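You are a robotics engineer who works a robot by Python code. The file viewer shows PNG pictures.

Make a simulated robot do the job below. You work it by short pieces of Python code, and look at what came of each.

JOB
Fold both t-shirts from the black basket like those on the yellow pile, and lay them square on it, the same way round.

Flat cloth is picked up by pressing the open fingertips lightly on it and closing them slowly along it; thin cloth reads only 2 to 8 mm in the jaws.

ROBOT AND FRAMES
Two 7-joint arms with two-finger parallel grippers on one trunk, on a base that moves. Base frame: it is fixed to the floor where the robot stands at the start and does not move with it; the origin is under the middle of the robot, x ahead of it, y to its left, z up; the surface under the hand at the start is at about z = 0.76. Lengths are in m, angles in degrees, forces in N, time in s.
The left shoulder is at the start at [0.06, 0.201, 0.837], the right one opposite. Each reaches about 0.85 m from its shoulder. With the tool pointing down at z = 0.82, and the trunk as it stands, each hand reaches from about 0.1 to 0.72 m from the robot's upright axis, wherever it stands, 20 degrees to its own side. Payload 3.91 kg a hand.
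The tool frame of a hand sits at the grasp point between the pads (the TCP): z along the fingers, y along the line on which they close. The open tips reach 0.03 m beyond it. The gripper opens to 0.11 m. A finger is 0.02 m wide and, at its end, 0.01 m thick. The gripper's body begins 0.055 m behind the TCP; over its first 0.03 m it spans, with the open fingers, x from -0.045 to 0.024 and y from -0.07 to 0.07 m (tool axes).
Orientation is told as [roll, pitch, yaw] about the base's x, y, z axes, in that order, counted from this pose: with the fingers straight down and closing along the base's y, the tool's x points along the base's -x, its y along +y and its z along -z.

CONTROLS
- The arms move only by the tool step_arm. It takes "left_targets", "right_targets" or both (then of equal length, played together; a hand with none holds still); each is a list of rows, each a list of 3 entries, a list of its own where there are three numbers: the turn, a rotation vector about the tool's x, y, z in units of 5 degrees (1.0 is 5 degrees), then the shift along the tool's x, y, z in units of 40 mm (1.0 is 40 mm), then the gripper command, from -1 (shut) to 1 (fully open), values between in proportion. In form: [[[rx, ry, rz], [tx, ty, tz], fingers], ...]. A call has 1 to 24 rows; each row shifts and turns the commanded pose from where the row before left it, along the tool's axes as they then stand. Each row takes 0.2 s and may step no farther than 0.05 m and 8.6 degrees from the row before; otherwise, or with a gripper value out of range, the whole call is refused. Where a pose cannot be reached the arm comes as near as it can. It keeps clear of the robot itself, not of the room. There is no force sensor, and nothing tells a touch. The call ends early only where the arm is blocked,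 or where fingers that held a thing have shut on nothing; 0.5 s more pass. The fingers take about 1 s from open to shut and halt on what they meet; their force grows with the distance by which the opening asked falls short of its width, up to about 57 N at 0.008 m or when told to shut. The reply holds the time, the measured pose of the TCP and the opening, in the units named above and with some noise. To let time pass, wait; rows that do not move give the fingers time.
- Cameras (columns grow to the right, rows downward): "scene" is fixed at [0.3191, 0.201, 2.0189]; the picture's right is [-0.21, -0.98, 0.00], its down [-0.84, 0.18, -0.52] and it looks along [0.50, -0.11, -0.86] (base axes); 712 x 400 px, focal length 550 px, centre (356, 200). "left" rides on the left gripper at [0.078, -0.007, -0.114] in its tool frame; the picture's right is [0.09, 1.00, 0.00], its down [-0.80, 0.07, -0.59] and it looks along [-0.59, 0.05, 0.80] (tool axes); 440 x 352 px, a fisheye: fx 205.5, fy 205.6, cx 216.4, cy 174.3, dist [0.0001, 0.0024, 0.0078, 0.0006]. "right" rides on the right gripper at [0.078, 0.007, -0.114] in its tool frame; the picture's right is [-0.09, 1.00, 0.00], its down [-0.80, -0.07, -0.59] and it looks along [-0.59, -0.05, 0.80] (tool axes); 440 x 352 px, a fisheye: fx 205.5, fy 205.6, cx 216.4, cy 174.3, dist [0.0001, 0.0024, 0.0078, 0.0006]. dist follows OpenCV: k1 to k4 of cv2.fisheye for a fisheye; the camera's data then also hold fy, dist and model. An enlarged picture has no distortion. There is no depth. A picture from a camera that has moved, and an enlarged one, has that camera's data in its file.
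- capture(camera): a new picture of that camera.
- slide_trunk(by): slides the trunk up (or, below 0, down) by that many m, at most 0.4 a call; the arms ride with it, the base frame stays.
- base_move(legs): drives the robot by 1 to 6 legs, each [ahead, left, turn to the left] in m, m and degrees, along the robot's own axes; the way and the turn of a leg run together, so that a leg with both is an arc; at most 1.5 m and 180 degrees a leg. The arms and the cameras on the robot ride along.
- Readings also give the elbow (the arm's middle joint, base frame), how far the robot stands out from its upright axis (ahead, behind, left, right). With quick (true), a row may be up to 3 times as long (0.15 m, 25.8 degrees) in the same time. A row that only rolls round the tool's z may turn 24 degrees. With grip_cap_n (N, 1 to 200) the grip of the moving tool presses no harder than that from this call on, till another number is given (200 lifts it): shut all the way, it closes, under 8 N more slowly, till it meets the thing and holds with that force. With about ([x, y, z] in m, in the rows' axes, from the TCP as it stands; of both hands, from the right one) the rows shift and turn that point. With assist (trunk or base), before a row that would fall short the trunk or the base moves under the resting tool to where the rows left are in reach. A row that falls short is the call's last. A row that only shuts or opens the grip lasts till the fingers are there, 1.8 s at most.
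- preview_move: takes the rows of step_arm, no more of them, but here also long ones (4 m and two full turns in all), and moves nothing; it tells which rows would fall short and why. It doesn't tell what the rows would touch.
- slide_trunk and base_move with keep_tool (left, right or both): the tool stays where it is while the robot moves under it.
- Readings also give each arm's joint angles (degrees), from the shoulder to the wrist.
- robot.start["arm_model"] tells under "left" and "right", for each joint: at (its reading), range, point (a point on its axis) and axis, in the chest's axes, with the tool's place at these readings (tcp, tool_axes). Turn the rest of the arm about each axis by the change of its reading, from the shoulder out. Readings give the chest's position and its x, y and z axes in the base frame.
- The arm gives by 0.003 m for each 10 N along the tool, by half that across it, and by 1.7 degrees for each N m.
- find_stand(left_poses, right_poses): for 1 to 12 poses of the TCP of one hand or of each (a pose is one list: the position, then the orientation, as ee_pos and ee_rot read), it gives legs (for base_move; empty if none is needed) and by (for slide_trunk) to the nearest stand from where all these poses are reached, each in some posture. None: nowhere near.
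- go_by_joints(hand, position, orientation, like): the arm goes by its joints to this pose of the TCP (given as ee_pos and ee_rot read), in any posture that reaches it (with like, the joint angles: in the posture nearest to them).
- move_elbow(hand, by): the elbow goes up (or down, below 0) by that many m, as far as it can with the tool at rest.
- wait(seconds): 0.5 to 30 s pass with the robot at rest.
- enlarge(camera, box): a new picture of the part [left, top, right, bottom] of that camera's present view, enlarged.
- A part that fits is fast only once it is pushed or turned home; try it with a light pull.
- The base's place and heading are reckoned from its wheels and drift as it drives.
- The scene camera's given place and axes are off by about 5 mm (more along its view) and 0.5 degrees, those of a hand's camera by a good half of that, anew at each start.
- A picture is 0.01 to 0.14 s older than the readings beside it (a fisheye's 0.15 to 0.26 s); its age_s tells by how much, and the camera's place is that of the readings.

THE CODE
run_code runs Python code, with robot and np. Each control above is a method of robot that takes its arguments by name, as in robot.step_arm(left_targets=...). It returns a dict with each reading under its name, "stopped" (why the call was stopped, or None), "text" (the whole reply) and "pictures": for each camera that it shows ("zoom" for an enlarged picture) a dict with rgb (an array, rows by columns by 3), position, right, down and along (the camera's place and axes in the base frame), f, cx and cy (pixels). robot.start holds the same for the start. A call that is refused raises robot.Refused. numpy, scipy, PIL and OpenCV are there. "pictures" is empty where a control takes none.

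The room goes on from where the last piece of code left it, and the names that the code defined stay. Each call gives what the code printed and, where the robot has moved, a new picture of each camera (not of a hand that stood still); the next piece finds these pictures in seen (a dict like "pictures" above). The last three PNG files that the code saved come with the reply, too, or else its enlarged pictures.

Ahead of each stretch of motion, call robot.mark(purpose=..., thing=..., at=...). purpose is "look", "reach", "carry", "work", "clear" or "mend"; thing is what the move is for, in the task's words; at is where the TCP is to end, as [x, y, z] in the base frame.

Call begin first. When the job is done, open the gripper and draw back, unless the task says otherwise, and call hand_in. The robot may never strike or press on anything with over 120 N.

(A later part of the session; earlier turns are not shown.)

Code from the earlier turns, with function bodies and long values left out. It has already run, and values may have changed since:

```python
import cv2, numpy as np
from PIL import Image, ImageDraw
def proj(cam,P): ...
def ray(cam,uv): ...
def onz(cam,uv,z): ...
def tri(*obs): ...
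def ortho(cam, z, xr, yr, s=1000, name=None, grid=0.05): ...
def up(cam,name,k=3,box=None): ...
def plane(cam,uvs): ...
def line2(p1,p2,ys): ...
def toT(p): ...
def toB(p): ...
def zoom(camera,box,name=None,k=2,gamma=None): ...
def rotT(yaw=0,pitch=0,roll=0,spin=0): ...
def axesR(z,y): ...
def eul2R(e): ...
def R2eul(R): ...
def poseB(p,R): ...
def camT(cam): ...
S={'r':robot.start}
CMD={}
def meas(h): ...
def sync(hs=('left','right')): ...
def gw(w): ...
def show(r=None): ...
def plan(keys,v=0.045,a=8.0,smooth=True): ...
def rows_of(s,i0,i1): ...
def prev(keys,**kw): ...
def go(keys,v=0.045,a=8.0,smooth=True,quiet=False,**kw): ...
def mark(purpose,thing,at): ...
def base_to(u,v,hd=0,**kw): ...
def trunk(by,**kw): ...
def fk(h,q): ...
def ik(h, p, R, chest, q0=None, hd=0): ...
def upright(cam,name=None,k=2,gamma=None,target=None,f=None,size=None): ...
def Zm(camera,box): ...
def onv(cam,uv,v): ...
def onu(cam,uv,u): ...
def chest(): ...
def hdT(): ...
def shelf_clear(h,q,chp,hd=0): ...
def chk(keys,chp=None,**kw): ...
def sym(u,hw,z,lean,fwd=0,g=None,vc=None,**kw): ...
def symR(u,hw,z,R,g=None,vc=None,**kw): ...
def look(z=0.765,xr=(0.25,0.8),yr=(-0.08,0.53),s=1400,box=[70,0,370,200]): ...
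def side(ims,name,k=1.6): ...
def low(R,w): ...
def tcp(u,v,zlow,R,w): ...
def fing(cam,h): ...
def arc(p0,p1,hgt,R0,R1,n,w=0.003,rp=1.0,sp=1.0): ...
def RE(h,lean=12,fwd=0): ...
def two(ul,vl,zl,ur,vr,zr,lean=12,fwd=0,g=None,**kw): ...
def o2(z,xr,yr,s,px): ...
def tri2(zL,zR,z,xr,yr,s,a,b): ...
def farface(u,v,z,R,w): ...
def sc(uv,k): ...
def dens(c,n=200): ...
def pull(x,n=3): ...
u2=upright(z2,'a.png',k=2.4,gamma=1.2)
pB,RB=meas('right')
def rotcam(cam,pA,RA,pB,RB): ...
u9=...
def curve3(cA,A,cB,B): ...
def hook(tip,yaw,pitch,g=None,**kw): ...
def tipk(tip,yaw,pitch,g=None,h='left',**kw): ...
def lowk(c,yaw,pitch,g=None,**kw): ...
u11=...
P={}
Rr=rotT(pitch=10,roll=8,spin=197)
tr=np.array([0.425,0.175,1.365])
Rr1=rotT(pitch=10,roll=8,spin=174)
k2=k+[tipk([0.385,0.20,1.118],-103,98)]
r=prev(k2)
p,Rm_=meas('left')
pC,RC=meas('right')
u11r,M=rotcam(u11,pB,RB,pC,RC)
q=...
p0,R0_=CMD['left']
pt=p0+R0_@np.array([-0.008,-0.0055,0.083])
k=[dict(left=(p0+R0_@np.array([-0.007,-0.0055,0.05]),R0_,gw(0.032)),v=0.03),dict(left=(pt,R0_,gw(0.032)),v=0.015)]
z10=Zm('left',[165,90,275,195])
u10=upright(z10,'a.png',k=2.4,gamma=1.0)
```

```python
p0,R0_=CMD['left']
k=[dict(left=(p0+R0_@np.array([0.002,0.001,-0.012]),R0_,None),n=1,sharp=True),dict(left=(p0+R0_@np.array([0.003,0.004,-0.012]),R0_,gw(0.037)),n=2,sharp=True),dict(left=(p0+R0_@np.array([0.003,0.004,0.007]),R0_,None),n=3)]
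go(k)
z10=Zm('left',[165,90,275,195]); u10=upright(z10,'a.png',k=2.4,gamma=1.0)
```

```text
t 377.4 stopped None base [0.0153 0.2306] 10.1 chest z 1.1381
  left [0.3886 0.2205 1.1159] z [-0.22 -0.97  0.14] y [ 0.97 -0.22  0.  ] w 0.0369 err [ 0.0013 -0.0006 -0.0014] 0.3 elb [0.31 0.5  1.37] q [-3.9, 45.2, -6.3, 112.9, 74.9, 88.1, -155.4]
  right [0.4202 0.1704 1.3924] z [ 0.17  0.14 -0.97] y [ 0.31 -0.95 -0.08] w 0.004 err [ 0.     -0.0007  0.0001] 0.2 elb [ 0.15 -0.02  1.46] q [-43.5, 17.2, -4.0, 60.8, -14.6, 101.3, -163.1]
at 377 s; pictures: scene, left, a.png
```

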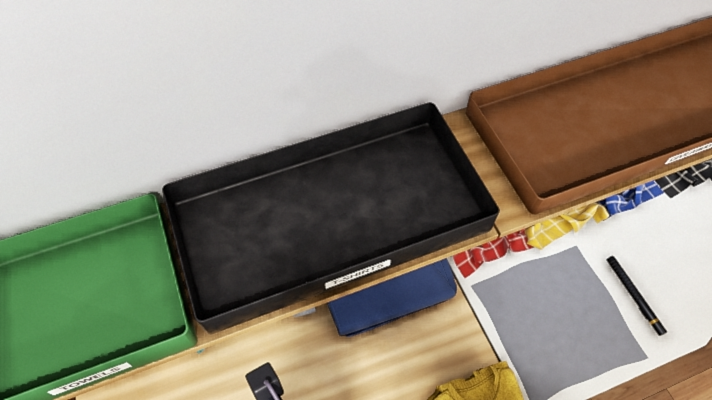

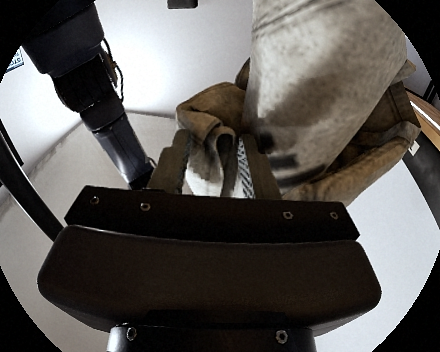

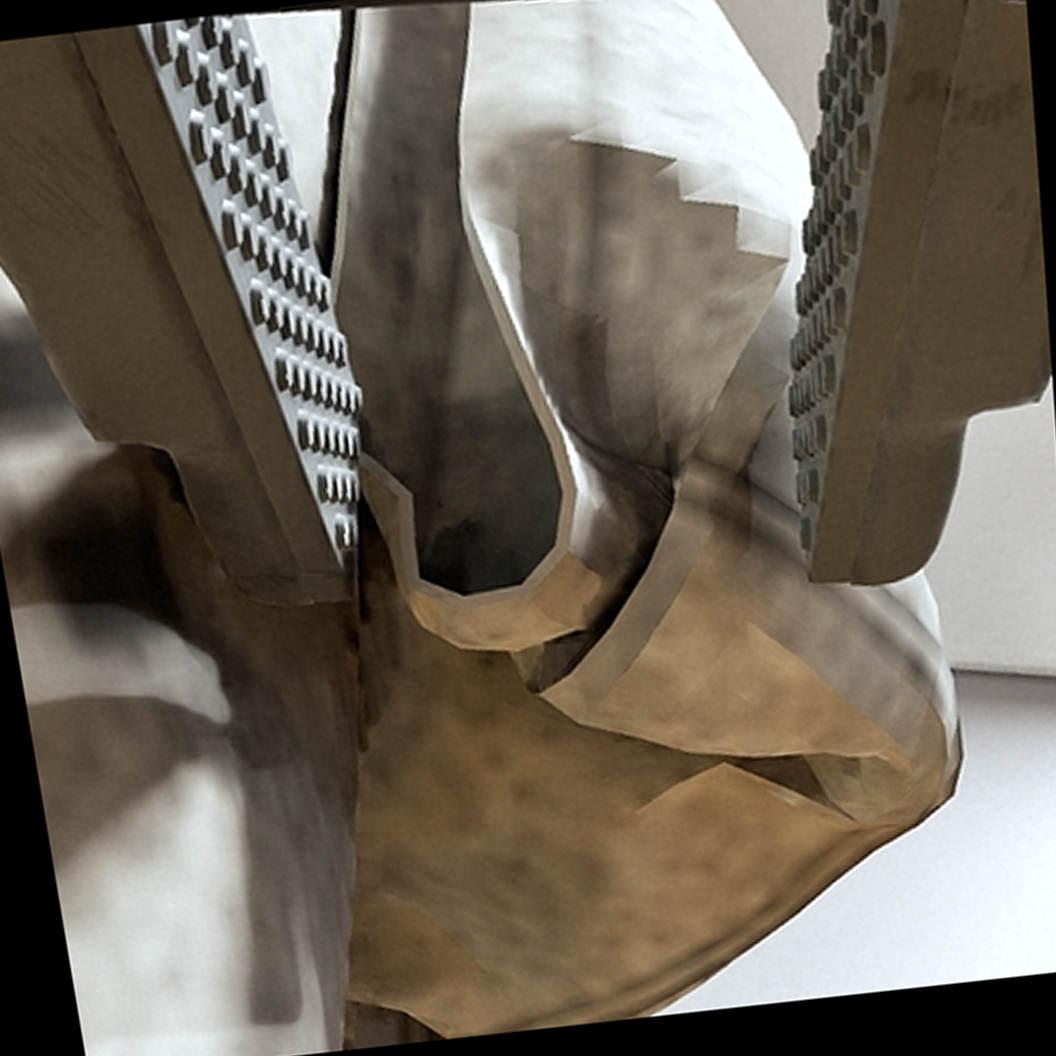

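```python
p0,R0_=CMD['left']
k=[dict(left=(p0+R0_@np.array([0,-0.004,-0.04]),R0_,None),v=0.02),tipk([0.385,0.275,1.16],-90,88,gw(0.036)),tipk([0.385,0.275,1.185],-84,82,gw(0.036))]
r=prev(k)
if 'every row' in r['text']:
    mark('reach','white t-shirt hem',[0.39,0.23,1.19]); go(k); S['r']=robot.wait(seconds=0.6)
    z11=Zm('left',[150,50,290,200]); u11=upright(z11,'a.png',k=2.4,gamma=1.3)
    z4=zoom('right',[170,50,290,170],'b.png',k=2.2,gamma=1.1)
```

```text
8 rows: every row is in reach
t 380.4 stopped None base [0.0153 0.2306] 10.1 chest z 1.138
  left [0.3833 0.3044 1.1883] z [ 0.11 -0.98 -0.14] y [0.99 0.11 0.  ] w 0.0369 err [ 0.0014 -0.0001 -0.0009] 0.3 elb [0.15 0.54 1.45] q [-4.0, 13.3, -14.6, 124.2, 70.5, 74.2, -137.9]
  right [0.42   0.1707 1.3925] z [ 0.17  0.14 -0.97] y [ 0.31 -0.95 -0.08] w 0.004 err [-0.0002 -0.0004  0.0002] 0.2 elb [ 0.15 -0.02  1.46] q [-43.4, 17.3, -4.0, 60.7, -14.5, 101.3, -163.2]
at 382 s; pictures: scene, left, a.png, b.png
```

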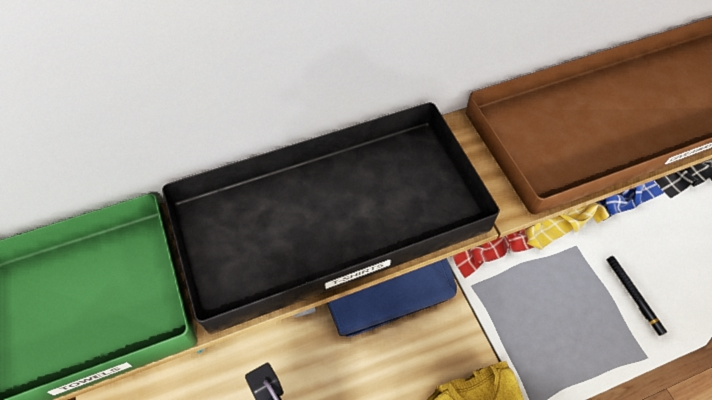

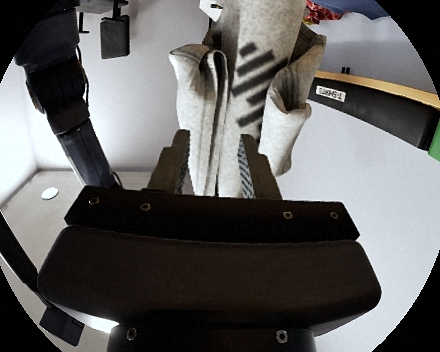

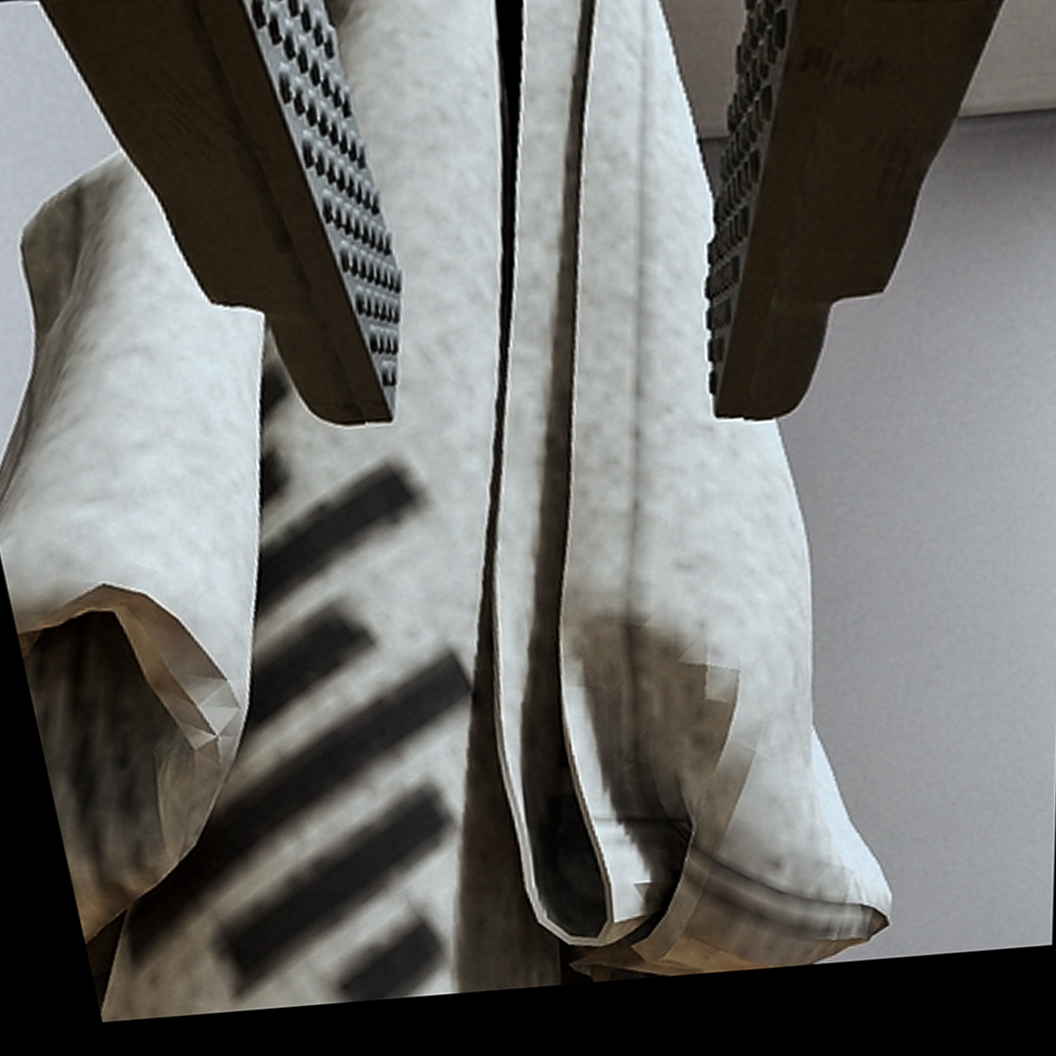

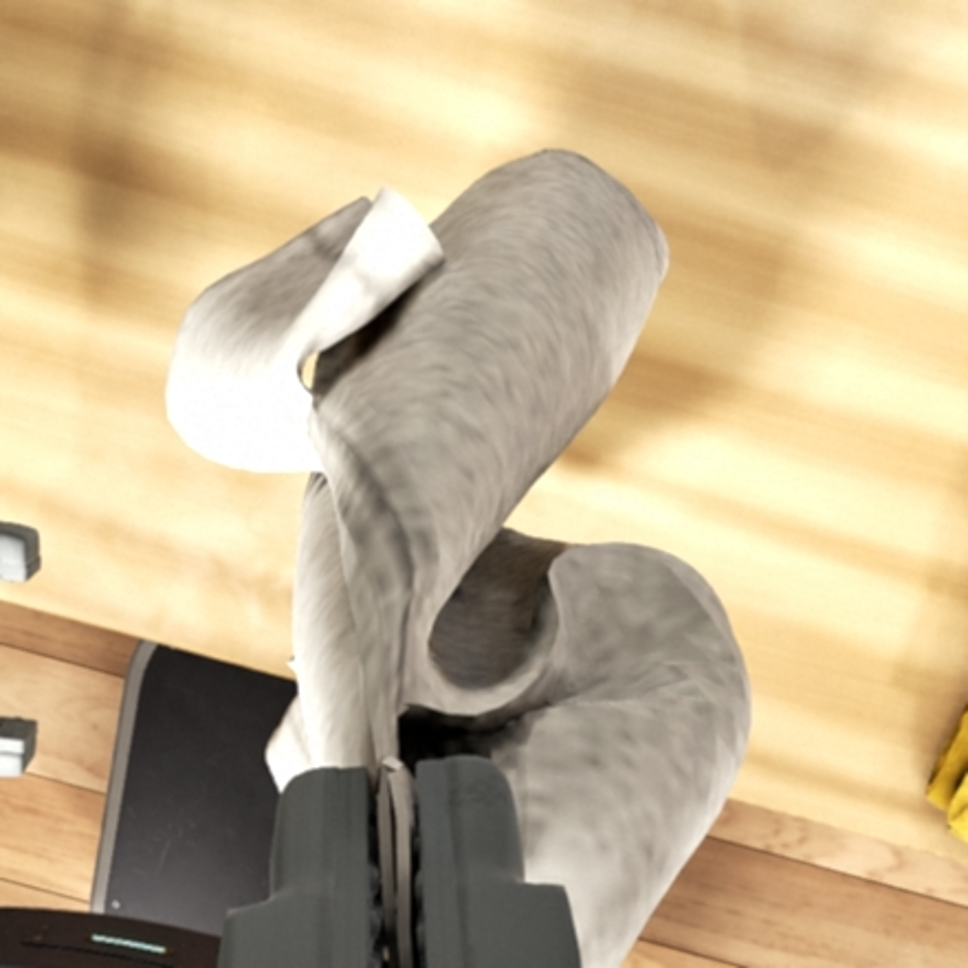

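```python
def rk(tip,R_): return (np.array(tip)-0.028*R_[:,2],R_,None)
k=[{**tipk([0.40,0.35,1.17],-88,80,gw(0.045)),'right':rk([0.425,0.145,1.355],rotT(pitch=8,roll=8,spin=170))},
   {**tipk([0.42,0.42,1.08],-90,76,gw(0.05)),'right':rk([0.43,0.09,1.31],RE('right',8))},
   {**tipk([0.43,0.45,1.00],-90,72),'right':rk([0.43,0.10,1.24],RE('right',4))},
   {**tipk([0.43,0.47,0.95],-90,70),'right':rk([0.43,0.175,1.17],RE('right',-2))},
   {**tipk([0.43,0.48,0.92],-90,68),'right':rk([0.43,0.29,1.145],RE('right',-8)),'v':0.03}]
r=prev(k); chk(k)
if 'every row' in r['text']:
    mark('mend','white t-shirt',k[-1]['right'][0]); go(k,v=0.04); S['r']=robot.wait(seconds=0.6)
    z11=Zm('left',[130,30,310,205]); u11=upright(z11,'a.png',k=2.4,gamma=1.2)
    z4=zoom('right',[110,0,330,200],'b.png',k=2.2,gamma=1.1)
```

```text
25 rows: every row is in reach
left rows 25 shelf clear 0.258 ik err 0 0 q end [  25.   54.  -23.   89.   50.   87. -160.] elb/wrist [[0.32, 0.6, 1.29], [0.43, 0.7, 1.01]]
right rows 25 shelf clear 0.258 ik err 0 0 q end [-54.  42. -15.  74. -11.  84. -46.] elb/wrist [[0.21, 0.11, 1.44], [0.43, 0.32, 1.38]]
t 388.0 stopped None base [0.0153 0.2306] 10.1 chest z 1.1376
  left [0.4322 0.5093 0.93  ] z [-0.   -0.93 -0.37] y [ 1. -0.  0.] w 0.0499 err [ 0.0022  0.0015 -0.0012] 0.2 elb [0.33 0.6  1.29] q [23.0, 54.4, -25.7, 89.2, 51.3, 88.0, -161.3]
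  right [0.4297 0.2943 1.1723] z [ 0.   -0.14 -0.99] y [-1. -0.  0.] w 0.004 err [-0.0003  0.0004 -0.0004] 0.2 elb [0.2  0.12 1.44] q [-56.3, 41.7, -18.2, 74.7, -8.8, 83.6, -47.2]
at 389 s; pictures: scene, right, left, a.png, b.png
```

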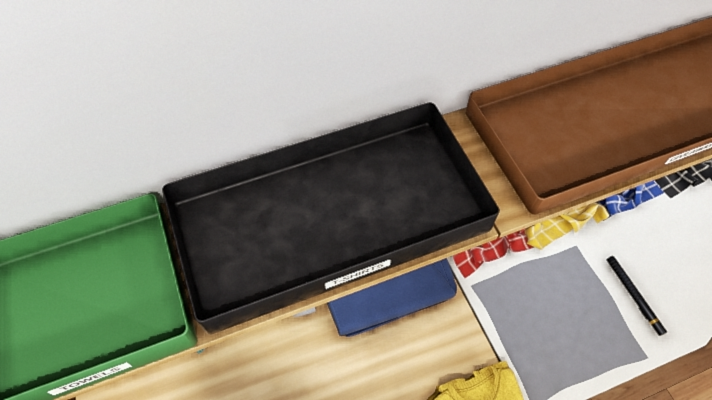

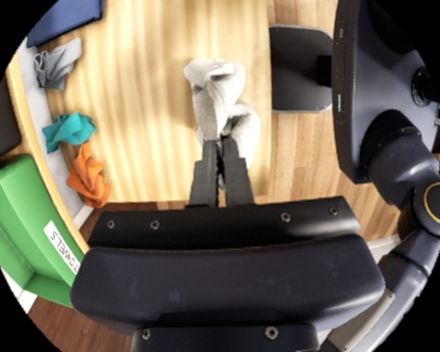

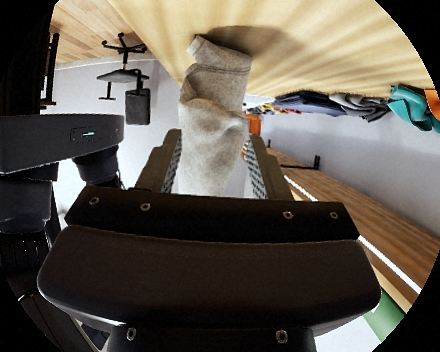

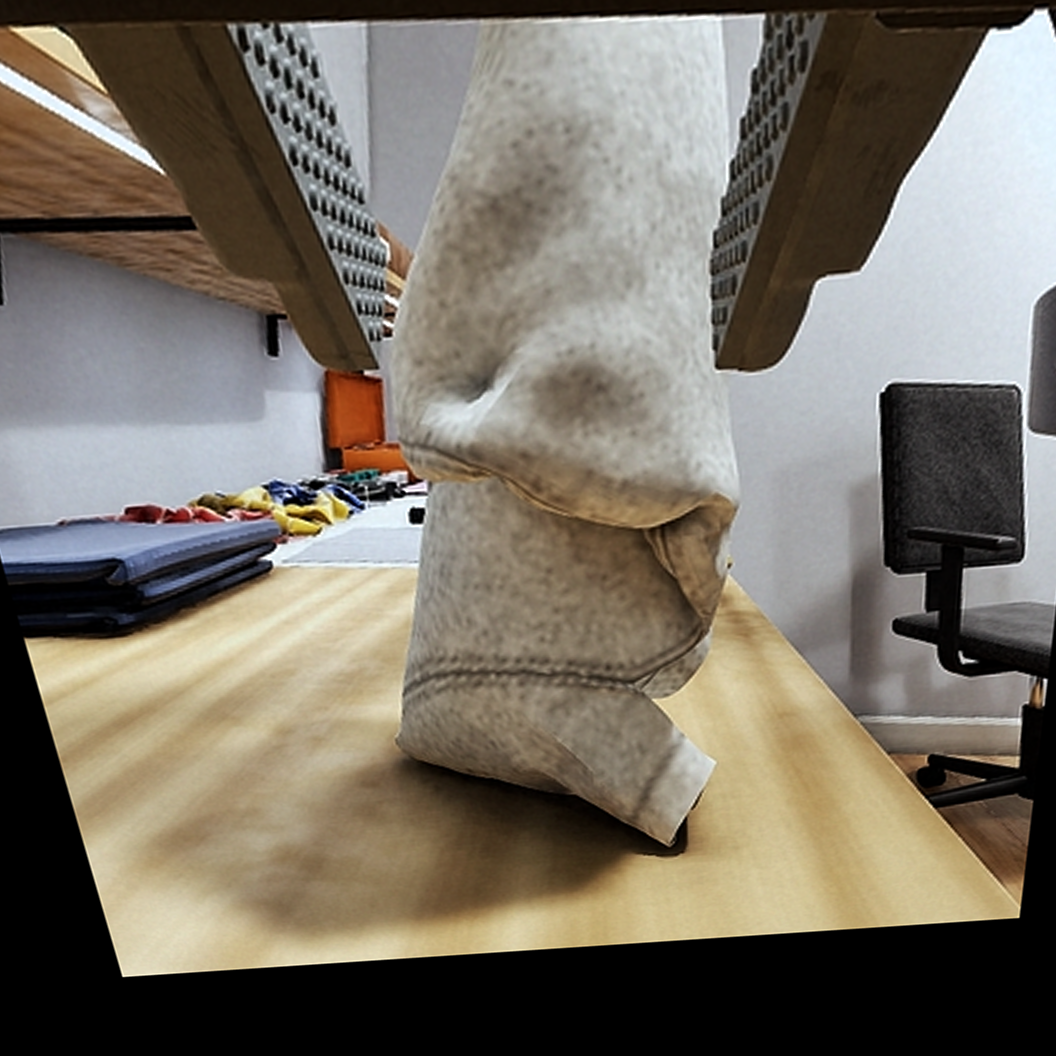

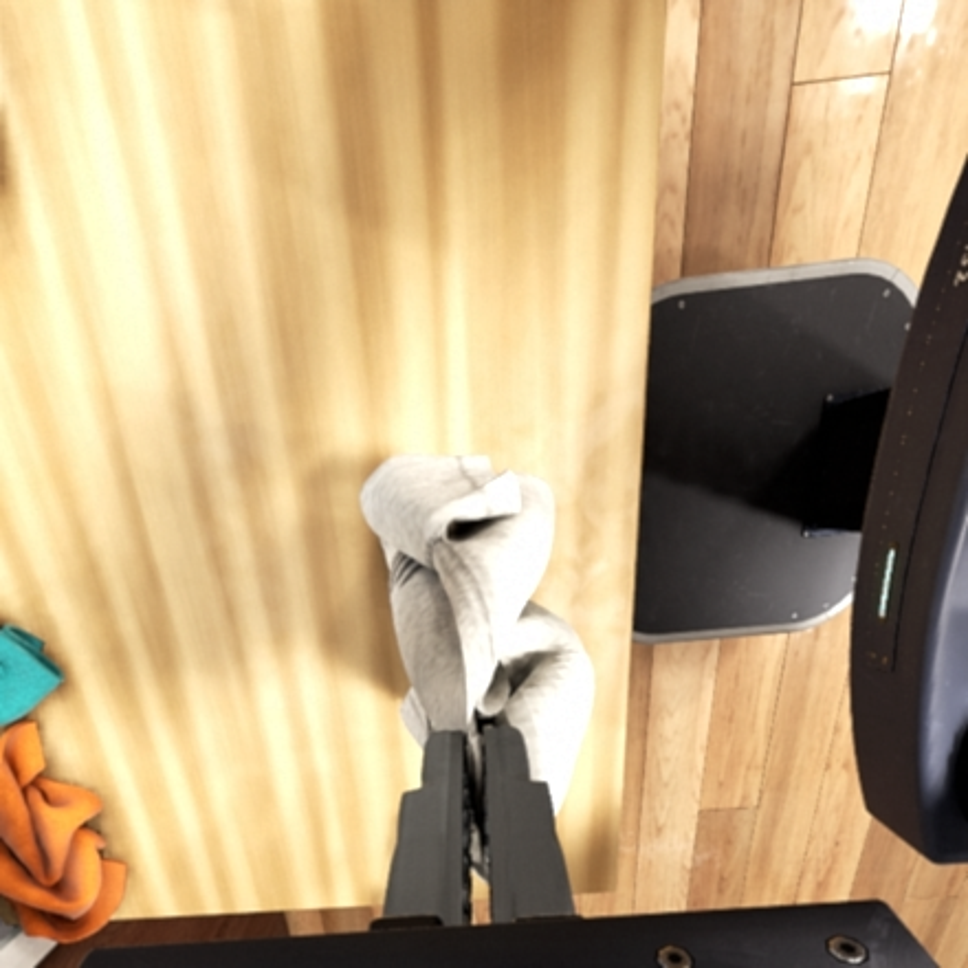

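```python
print(tri((camT(z4),(404/2.2,710/2.2)),(u11,(397,380))))
for v in(0.31,0.33,0.35): print(onv(u11,(410,445),v),onv(u11,(490,385),v))
k=[tipk([0.492,0.395,0.905],-108,72,gw(0.045))]
r=prev(k); chk(k)
if 'every row' in r['text']:
    mark('reach','white t-shirt hem corner',[0.475,0.35,0.90]); go(k)
    z10=Zm('left',[150,60,290,200]); u10=upright(z10,'a.png',k=2.4,gamma=1.2)
```

```text
(array([0.4769, 0.3495, 0.9097]), [0.0006578225534998009, 0.0006578225534998341])
[0.4806 0.31   0.8896] [0.4536 0.31   0.9095]
[0.4772 0.33   0.8903] [0.4519 0.33   0.9089]
[0.4739 0.35   0.8909] [0.4502 0.35   0.9084]
3 rows: every row is in reach
left rows 3 shelf clear 0.163 ik err 0 0 q end [  14.   69.  -20.   68.   49.   96. -151.] elb/wrist [[0.38, 0.54, 1.23], [0.56, 0.61, 0.98]]
t 391.5 stopped None base [0.0153 0.2306] 10.1 chest z 1.1385
  left [0.5031 0.4228 0.9141] z [-0.3  -0.9  -0.31] y [ 0.95 -0.32 -0.  ] w 0.0469 err [ 0.0023  0.0007 -0.0002] 0.4 elb [0.38 0.54 1.23] q [14.2, 69.0, -19.4, 67.0, 48.0, 96.4, -150.7]
  right [0.4291 0.2947 1.1727] z [ 0.   -0.13 -0.99] y [-1. -0.  0.] w 0.004 err [-0.0009  0.0008 -0.    ] 0.3 elb [0.2  0.12 1.44] q [-56.4, 41.7, -18.2, 74.9, -8.8, 83.4, -47.0]
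at 392 s; pictures: scene, left, a.png
```

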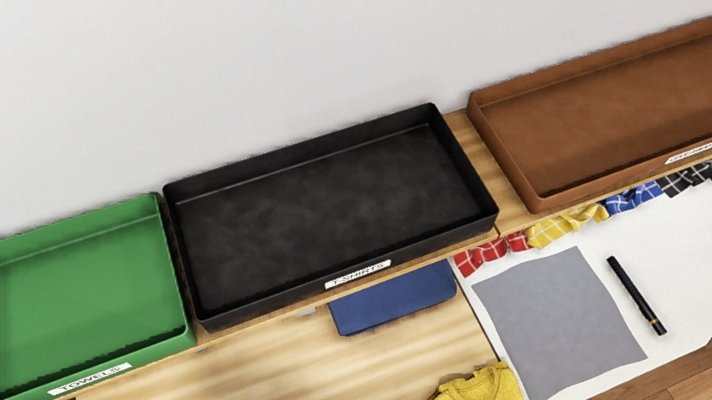

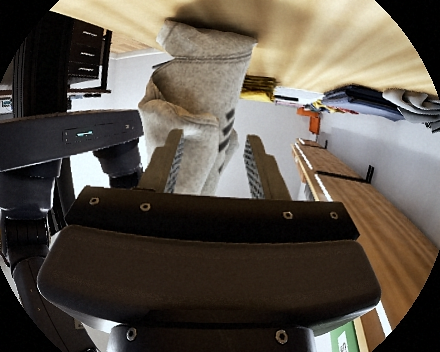

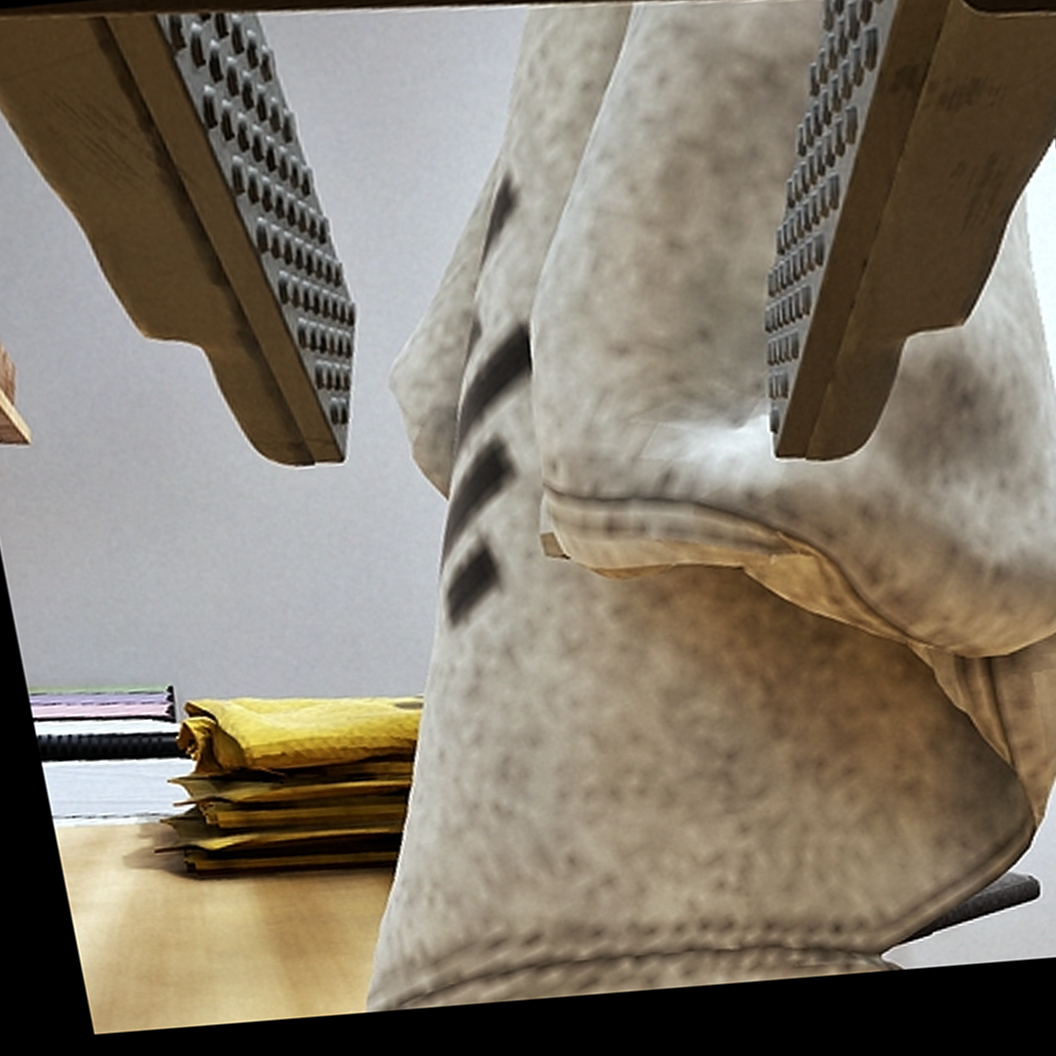

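```python
for nm,a,b in[('ridge seam',(402,442),(546,488)),('dimple',(492,385),(775,410)),('bottom kink',(495,478),(748,568)),('armpit',(645,688),(885,950))]:
    print(nm,tri((u11,a),(u10,b)))
z5=Zm('right',[175,70,245,150]); Image.fromarray(z5['rgb']).resize((990,990),Image.BICUBIC).save('a.png')
z6=Zm('left',[195,100,245,145]); u6=upright(z6,'b.png',k=2.2,gamma=1.2)
for v in (0.26,0.28,0.30): print(onv(u10,(475,585),v))
```

```text
ridge seam (array([0.4778, 0.3435, 0.8932]), [0.001686884969299997, 0.0016868849692998336])
dimple (array([0.4483, 0.3623, 0.9068]), [0.0012348480847524956, 0.0012348480847525968])
bottom kink (array([0.4486, 0.3536, 0.8819]), [0.0004005383626607823, 0.00040053836266093246])
armpit (array([0.4013, 0.31  , 0.8094]), [0.0019303298930780119, 0.0019303298930782578])
[0.4704 0.26   0.8815]
[0.475  0.28   0.8811]
[0.4796 0.3    0.8806]
at 392 s; pictures: a.png, b.png
```

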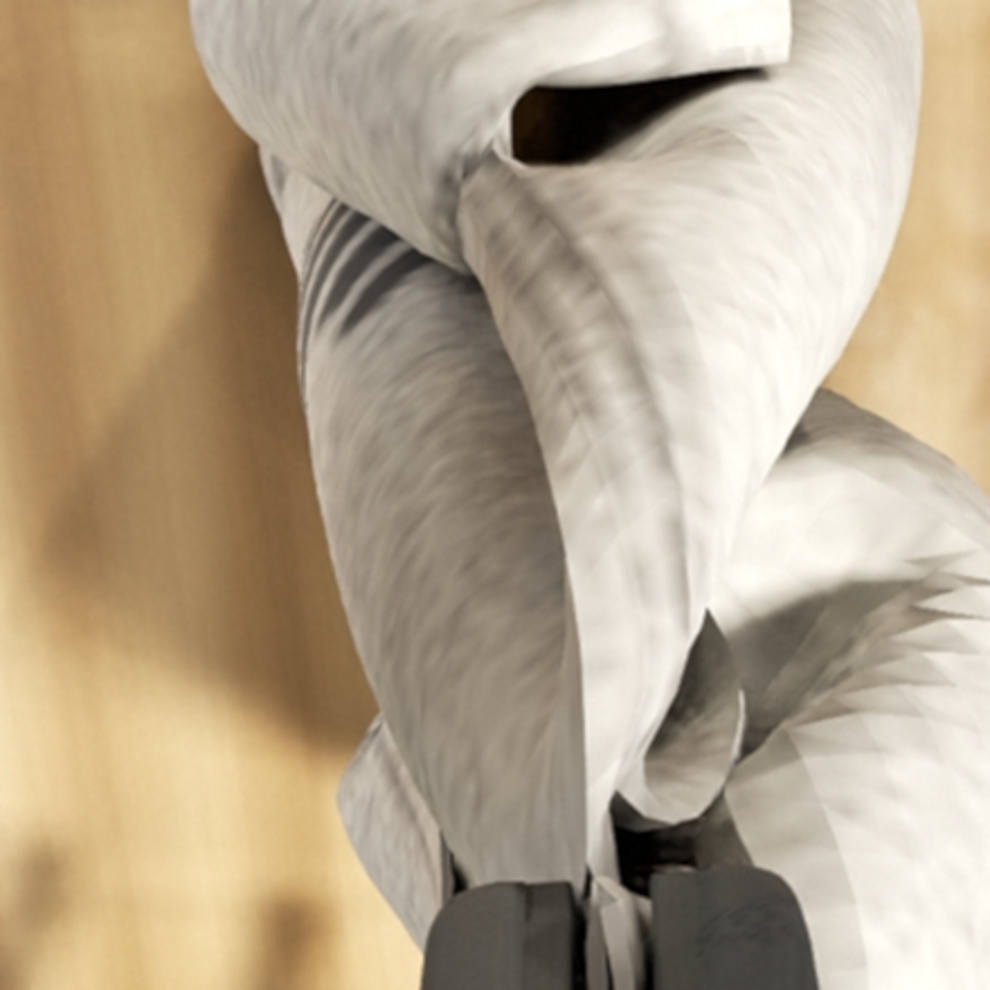

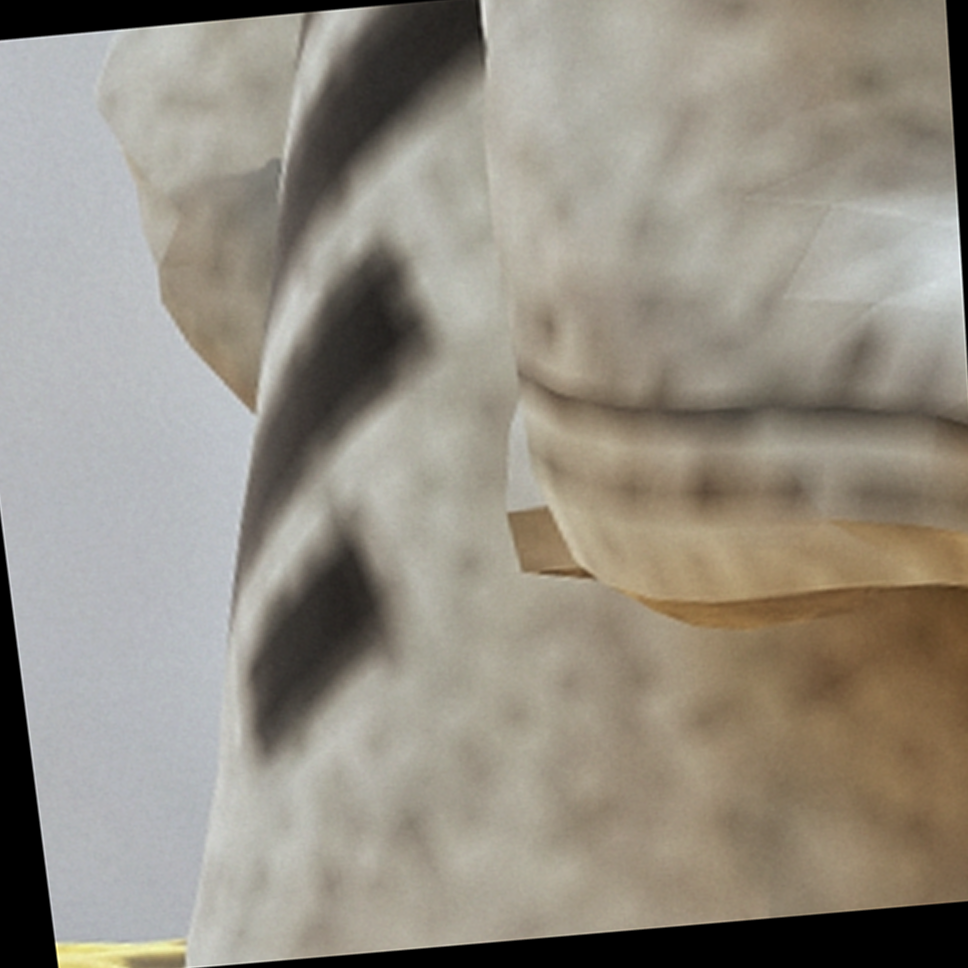

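```python
k=[{**tipk([0.46,0.44,0.91],-110,72,gw(0.045)),'right':rk([0.48,0.22,1.175],rotT(pitch=4,roll=2,spin=135))},
   {**tipk([0.44,0.43,0.89],-112,72),'right':rk([0.51,0.15,1.175],rotT(pitch=8,roll=4,spin=190))},
   {**tipk([0.43,0.42,0.88],-114,72),'right':rk([0.465,0.19,1.125],rotT(pitch=8,roll=0,spin=196)),'v':0.03},
   {**tipk([0.42,0.41,0.875],-116,72),'right':rk([0.395,0.255,1.105],rotT(pitch=8,roll=-4,spin=196)),'v':0.025}]
r=prev(k); chk(k)
if 'every row' in r['text']:
    mark('mend','white t-shirt',k[-1]['right'][0]); go(k,v=0.04); S['r']=robot.wait(seconds=0.6)
    z11=Zm('left',[130,30,310,205]); u11=upright(z11,'a.png',k=2.4,gamma=1.2)
    z4=zoom('right',[130,20,310,200],'b.png',k=2.2,gamma=1.1)
```

```text
20 rows: every row is in reach
left rows 20 shelf clear 0.161 ik err 0 0 q end [  15.   70.  -22.   76.   41.   95. -162.] elb/wrist [[0.38, 0.55, 1.22], [0.52, 0.61, 0.95]]
right rows 20 shelf clear 0.187 ik err 0 0 q end [ -44.   30.    2.   99.  -26.   66. -137.] elb/wrist [[0.2, 0.04, 1.45], [0.36, 0.27, 1.34]]
t 396.3 stopped None base [0.0153 0.2306] 10.1 chest z 1.1372
  left [0.4348 0.4367 0.8825] z [-0.42 -0.85 -0.31] y [ 0.9  -0.44  0.  ] w 0.0439 err [ 0.0023  0.0011 -0.0018] 0.2 elb [0.37 0.57 1.22] q [20.2, 68.0, -13.4, 75.2, 34.7, 91.8, -158.2]
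  right [0.3902 0.2576 1.133 ] z [ 0.14 -0.07 -0.99] y [ 0.27 -0.96  0.11] w 0.0039 err [-0.0009  0.0006  0.0003] 0.2 elb [0.19 0.03 1.45] q [-44.2, 29.3, 3.0, 98.6, -25.9, 66.8, -137.1]
at 398 s; pictures: scene, right, left, a.png, b.png
```

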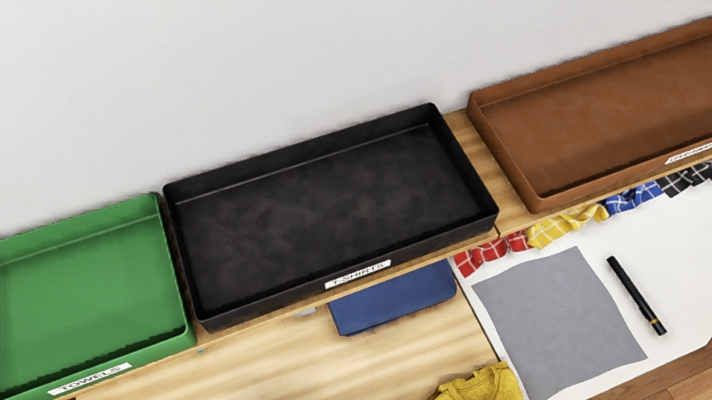

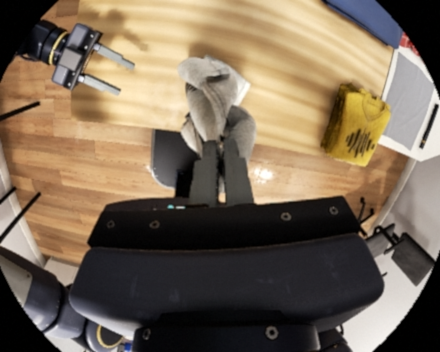

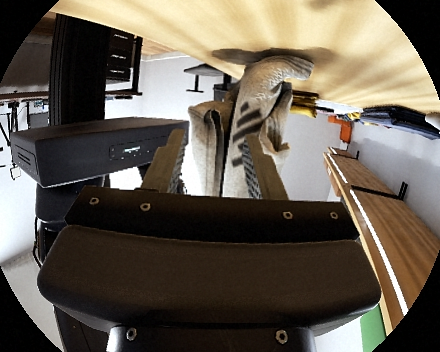

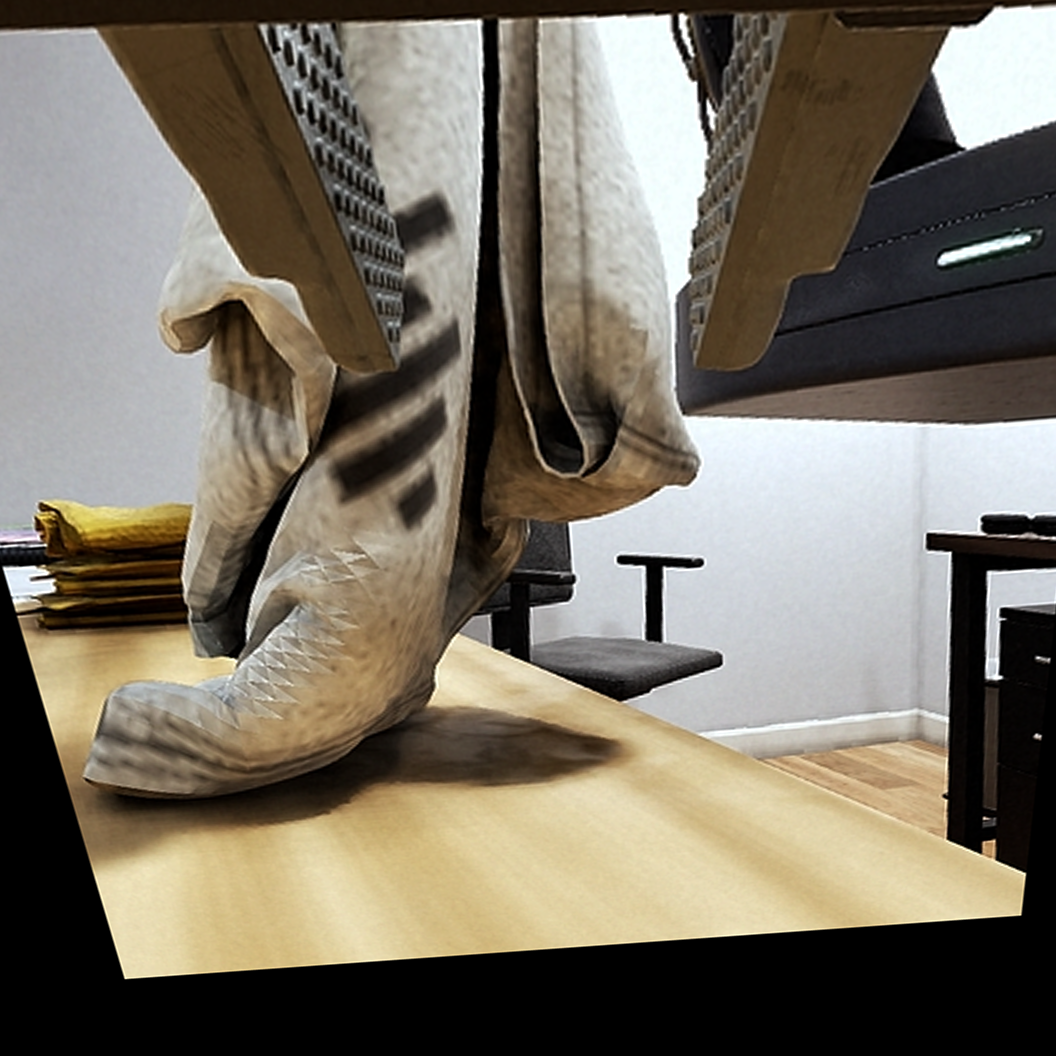

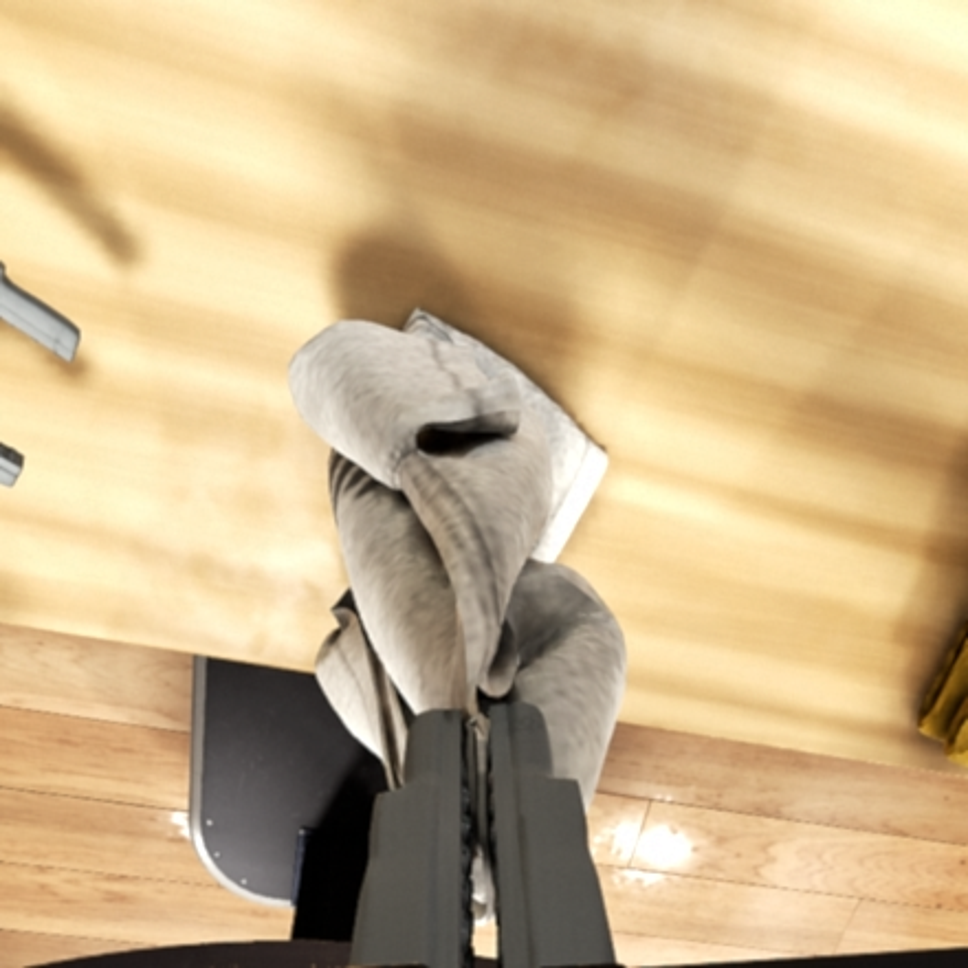

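```python
e,er=tri((camT(z4),(348/2.2,595/2.2)),(u11,(560,472))); print(e,er)
Rb=rotT(yaw=-116,pitch=74)
k=[tipk(e+np.array([0,0,0.012])-0.05*Rb[:,2],-116,74,gw(0.038))]
r=prev(k); chk(k)
if 'every row' in r['text']:
    mark('reach','white t-shirt hem corner',e); go(k)
    z10=Zm('left',[160,70,280,190]); u10=upright(z10,'a.png',k=2.4,gamma=1.1)
```

```text
[0.3593 0.2819 0.8469] [0.001992577021269131, 0.00199257702126927]
3 rows: every row is in reach
left rows 3 shelf clear 0.212 ik err 0 0 q end [  15.   68.  -10.   90.   39.   79. -161.] elb/wrist [[0.38, 0.55, 1.23], [0.48, 0.53, 0.94]]
t 399.9 stopped None base [0.0153 0.2306] 10.1 chest z 1.137
  left [0.3945 0.352  0.88  ] z [-0.42 -0.86 -0.28] y [ 0.9  -0.44  0.  ] w 0.038 err [ 0.0015  0.001  -0.0009] 0.2 elb [0.38 0.55 1.23] q [14.6, 67.3, -10.2, 89.9, 39.7, 79.6, -161.2]
  right [0.3907 0.257  1.1333] z [ 0.14 -0.07 -0.99] y [ 0.27 -0.96  0.1 ] w 0.0039 err [-0.0004  0.      0.0006] 0.3 elb [0.19 0.03 1.45] q [-44.1, 29.3, 3.0, 98.5, -25.8, 66.8, -137.3]
at 400 s; pictures: scene, left, a.png
```

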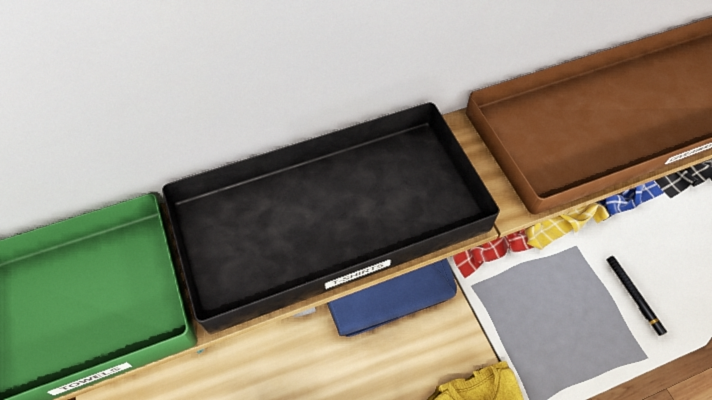

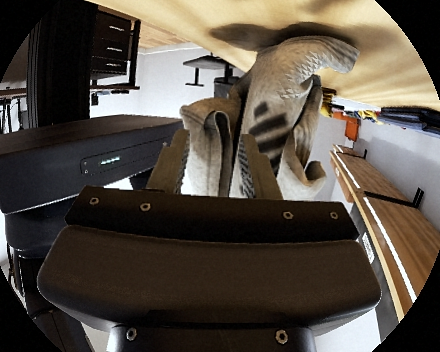

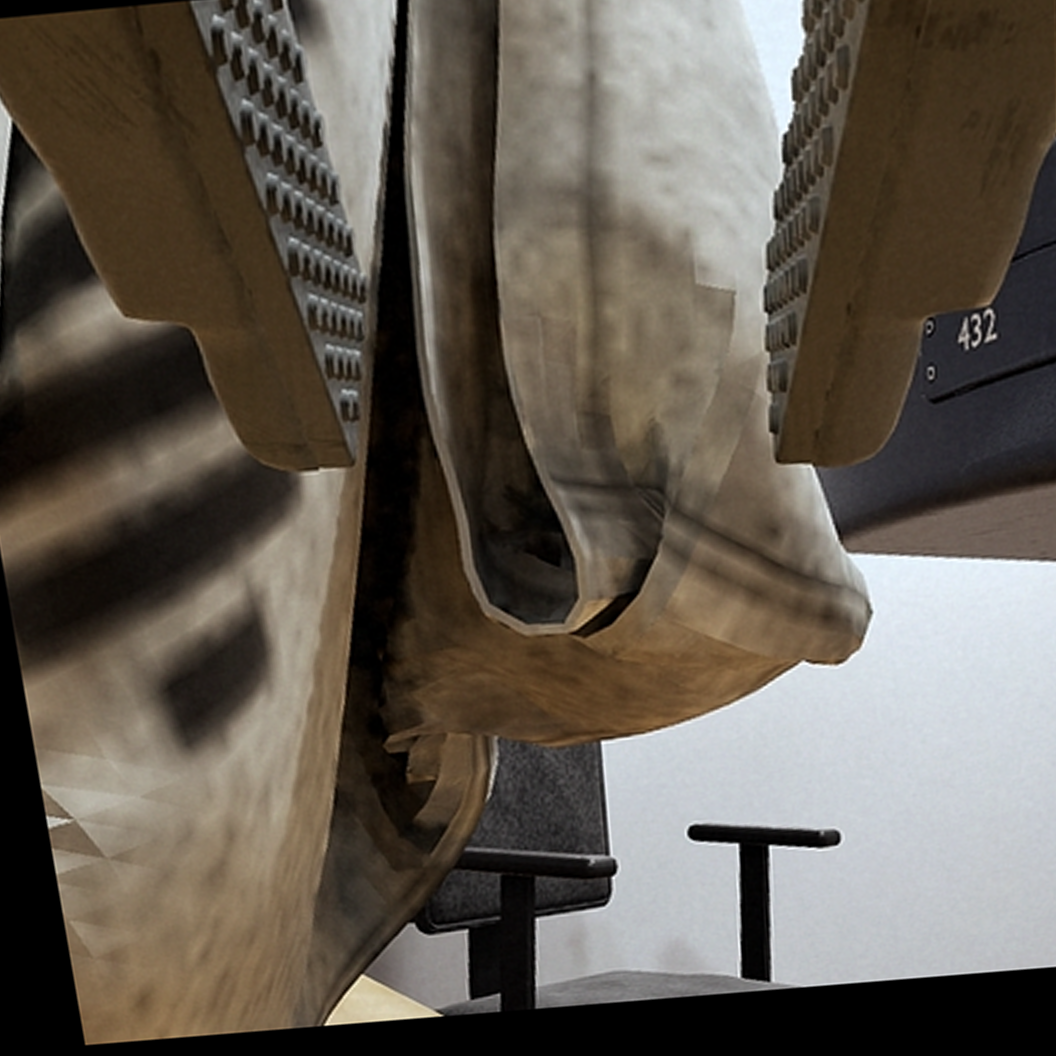

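```python
p,Rm_=meas('left'); z4T=camT(z4)
for nm,a,b in[('U left',(540,462),(478,600)),('U right',(585,466),(578,622)),('U bottom',(565,476),(530,633)),('seam@hem',(572,407),(550,482)),('ridge seam',(622,420),(668,505)),('far kink',(698,465),(872,615)),('small bar',(420,497),(215,680))]:
    q,er=tri((u11,a),(u10,b)); print(nm,q,round(er[0],4),'tool',Rm_.T@(q-p))
print(tri((z4T,(348/2.2,595/2.2)),(u10,(520,630)),(u11,(560,472))))
def toolz(cam,uv,z,h='left'):
    p,R_=meas(h); d=ray(cam,uv); t=((p+z*R_[:,2]-cam['position'])@R_[:,2])/(d@R_[:,2]); return R_.T@(cam['position']+t*d-p)
for nm,uv in[('U bottom',(530,633)),('U left',(478,600)),('front edge',(452,480)),('front edge',(422,370)),('column',(362,480)),('column',(372,370)),('ridge',(668,505)),('side',(760,500))]: print(nm,toolz(u10,uv,0.085))
print(toolz(u10,(355,465),0.03),toolz(u10,(778,462),0.03))
```

```text
U left [0.3985 0.3562 0.8465] 0.0025 tool [0.0337 0.0018 0.004 ]
U right [0.3977 0.3746 0.8447] 0.0036 tool [ 0.0399 -0.0071 -0.011 ]
U bottom [0.4063 0.385  0.843 ] 0.0028 tool [ 0.0453 -0.0039 -0.0232]
seam@hem [0.3727 0.3151 0.8621] 0.0038 tool [ 0.0052 -0.0033  0.046 ]
ridge seam [0.3519 0.3033 0.861 ] 0.004 tool [ 0.0008 -0.0168  0.0653]
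far kink [0.2666 0.2159 0.8524] 0.0016 tool [-0.0233 -0.0549  0.1791]
small bar [0.4086 0.3047 0.8398] 0.0004 tool [0.0286 0.0334 0.0461]
(array([0.3612, 0.2812, 0.8468]), [0.0001497213870788267, 0.004020900271592604, 0.004007182899350052])
U bottom [0.0108 0.004  0.085 ]
U left [0.0064 0.0107 0.085 ]
front edge [-0.0103  0.0146  0.085 ]
front edge [-0.0266  0.0192  0.085 ]
column [-0.0104  0.0264  0.085 ]
column [-0.0267  0.026   0.085 ]
ridge [-0.0066 -0.0136  0.085 ]
side [-0.0072 -0.0255  0.085 ]
[0.0126 0.0178 0.03  ] [ 0.0126 -0.0222  0.03  ]
at 400 s; pictures: none, as the robot has not moved
```

```python
p0,R0_=CMD['left']
k=[dict(left=(p0+R0_@np.array([-0.001,-0.0005,0.045]),R0_,gw(0.046)),v=0.025),dict(left=(p0+R0_@np.array([-0.001,-0.0005,0.076]),R0_,gw(0.046)),v=0.012)]
go(k)
z10=Zm('left',[160,90,280,195]); u10=upright(z10,'a.png',k=2.4,gamma=1.0)
z4=zoom('right',[160,80,240,160],'b.png',k=2.0,gamma=1.1)
```

```text
t 401.2 stopped None base [0.0153 0.2306] 10.1 chest z 1.1381
  left [0.3624 0.2867 0.8594] z [-0.42 -0.86 -0.28] y [ 0.9  -0.44  0.  ] w 0.0459 err [ 0.002   0.0013 -0.0015] 0.1 elb [0.39 0.54 1.21] q [14.9, 71.2, -1.7, 96.5, 40.4, 66.3, -161.5]
  right [0.3906 0.257  1.1327] z [ 0.14 -0.07 -0.99] y [ 0.27 -0.96  0.1 ] w 0.0039 err [-0.0005  0.      0.    ] 0.3 elb [0.19 0.03 1.46] q [-44.0, 29.4, 3.0, 98.7, -25.9, 66.5, -137.2]
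at 402 s; pictures: scene, left, a.png, b.png
```

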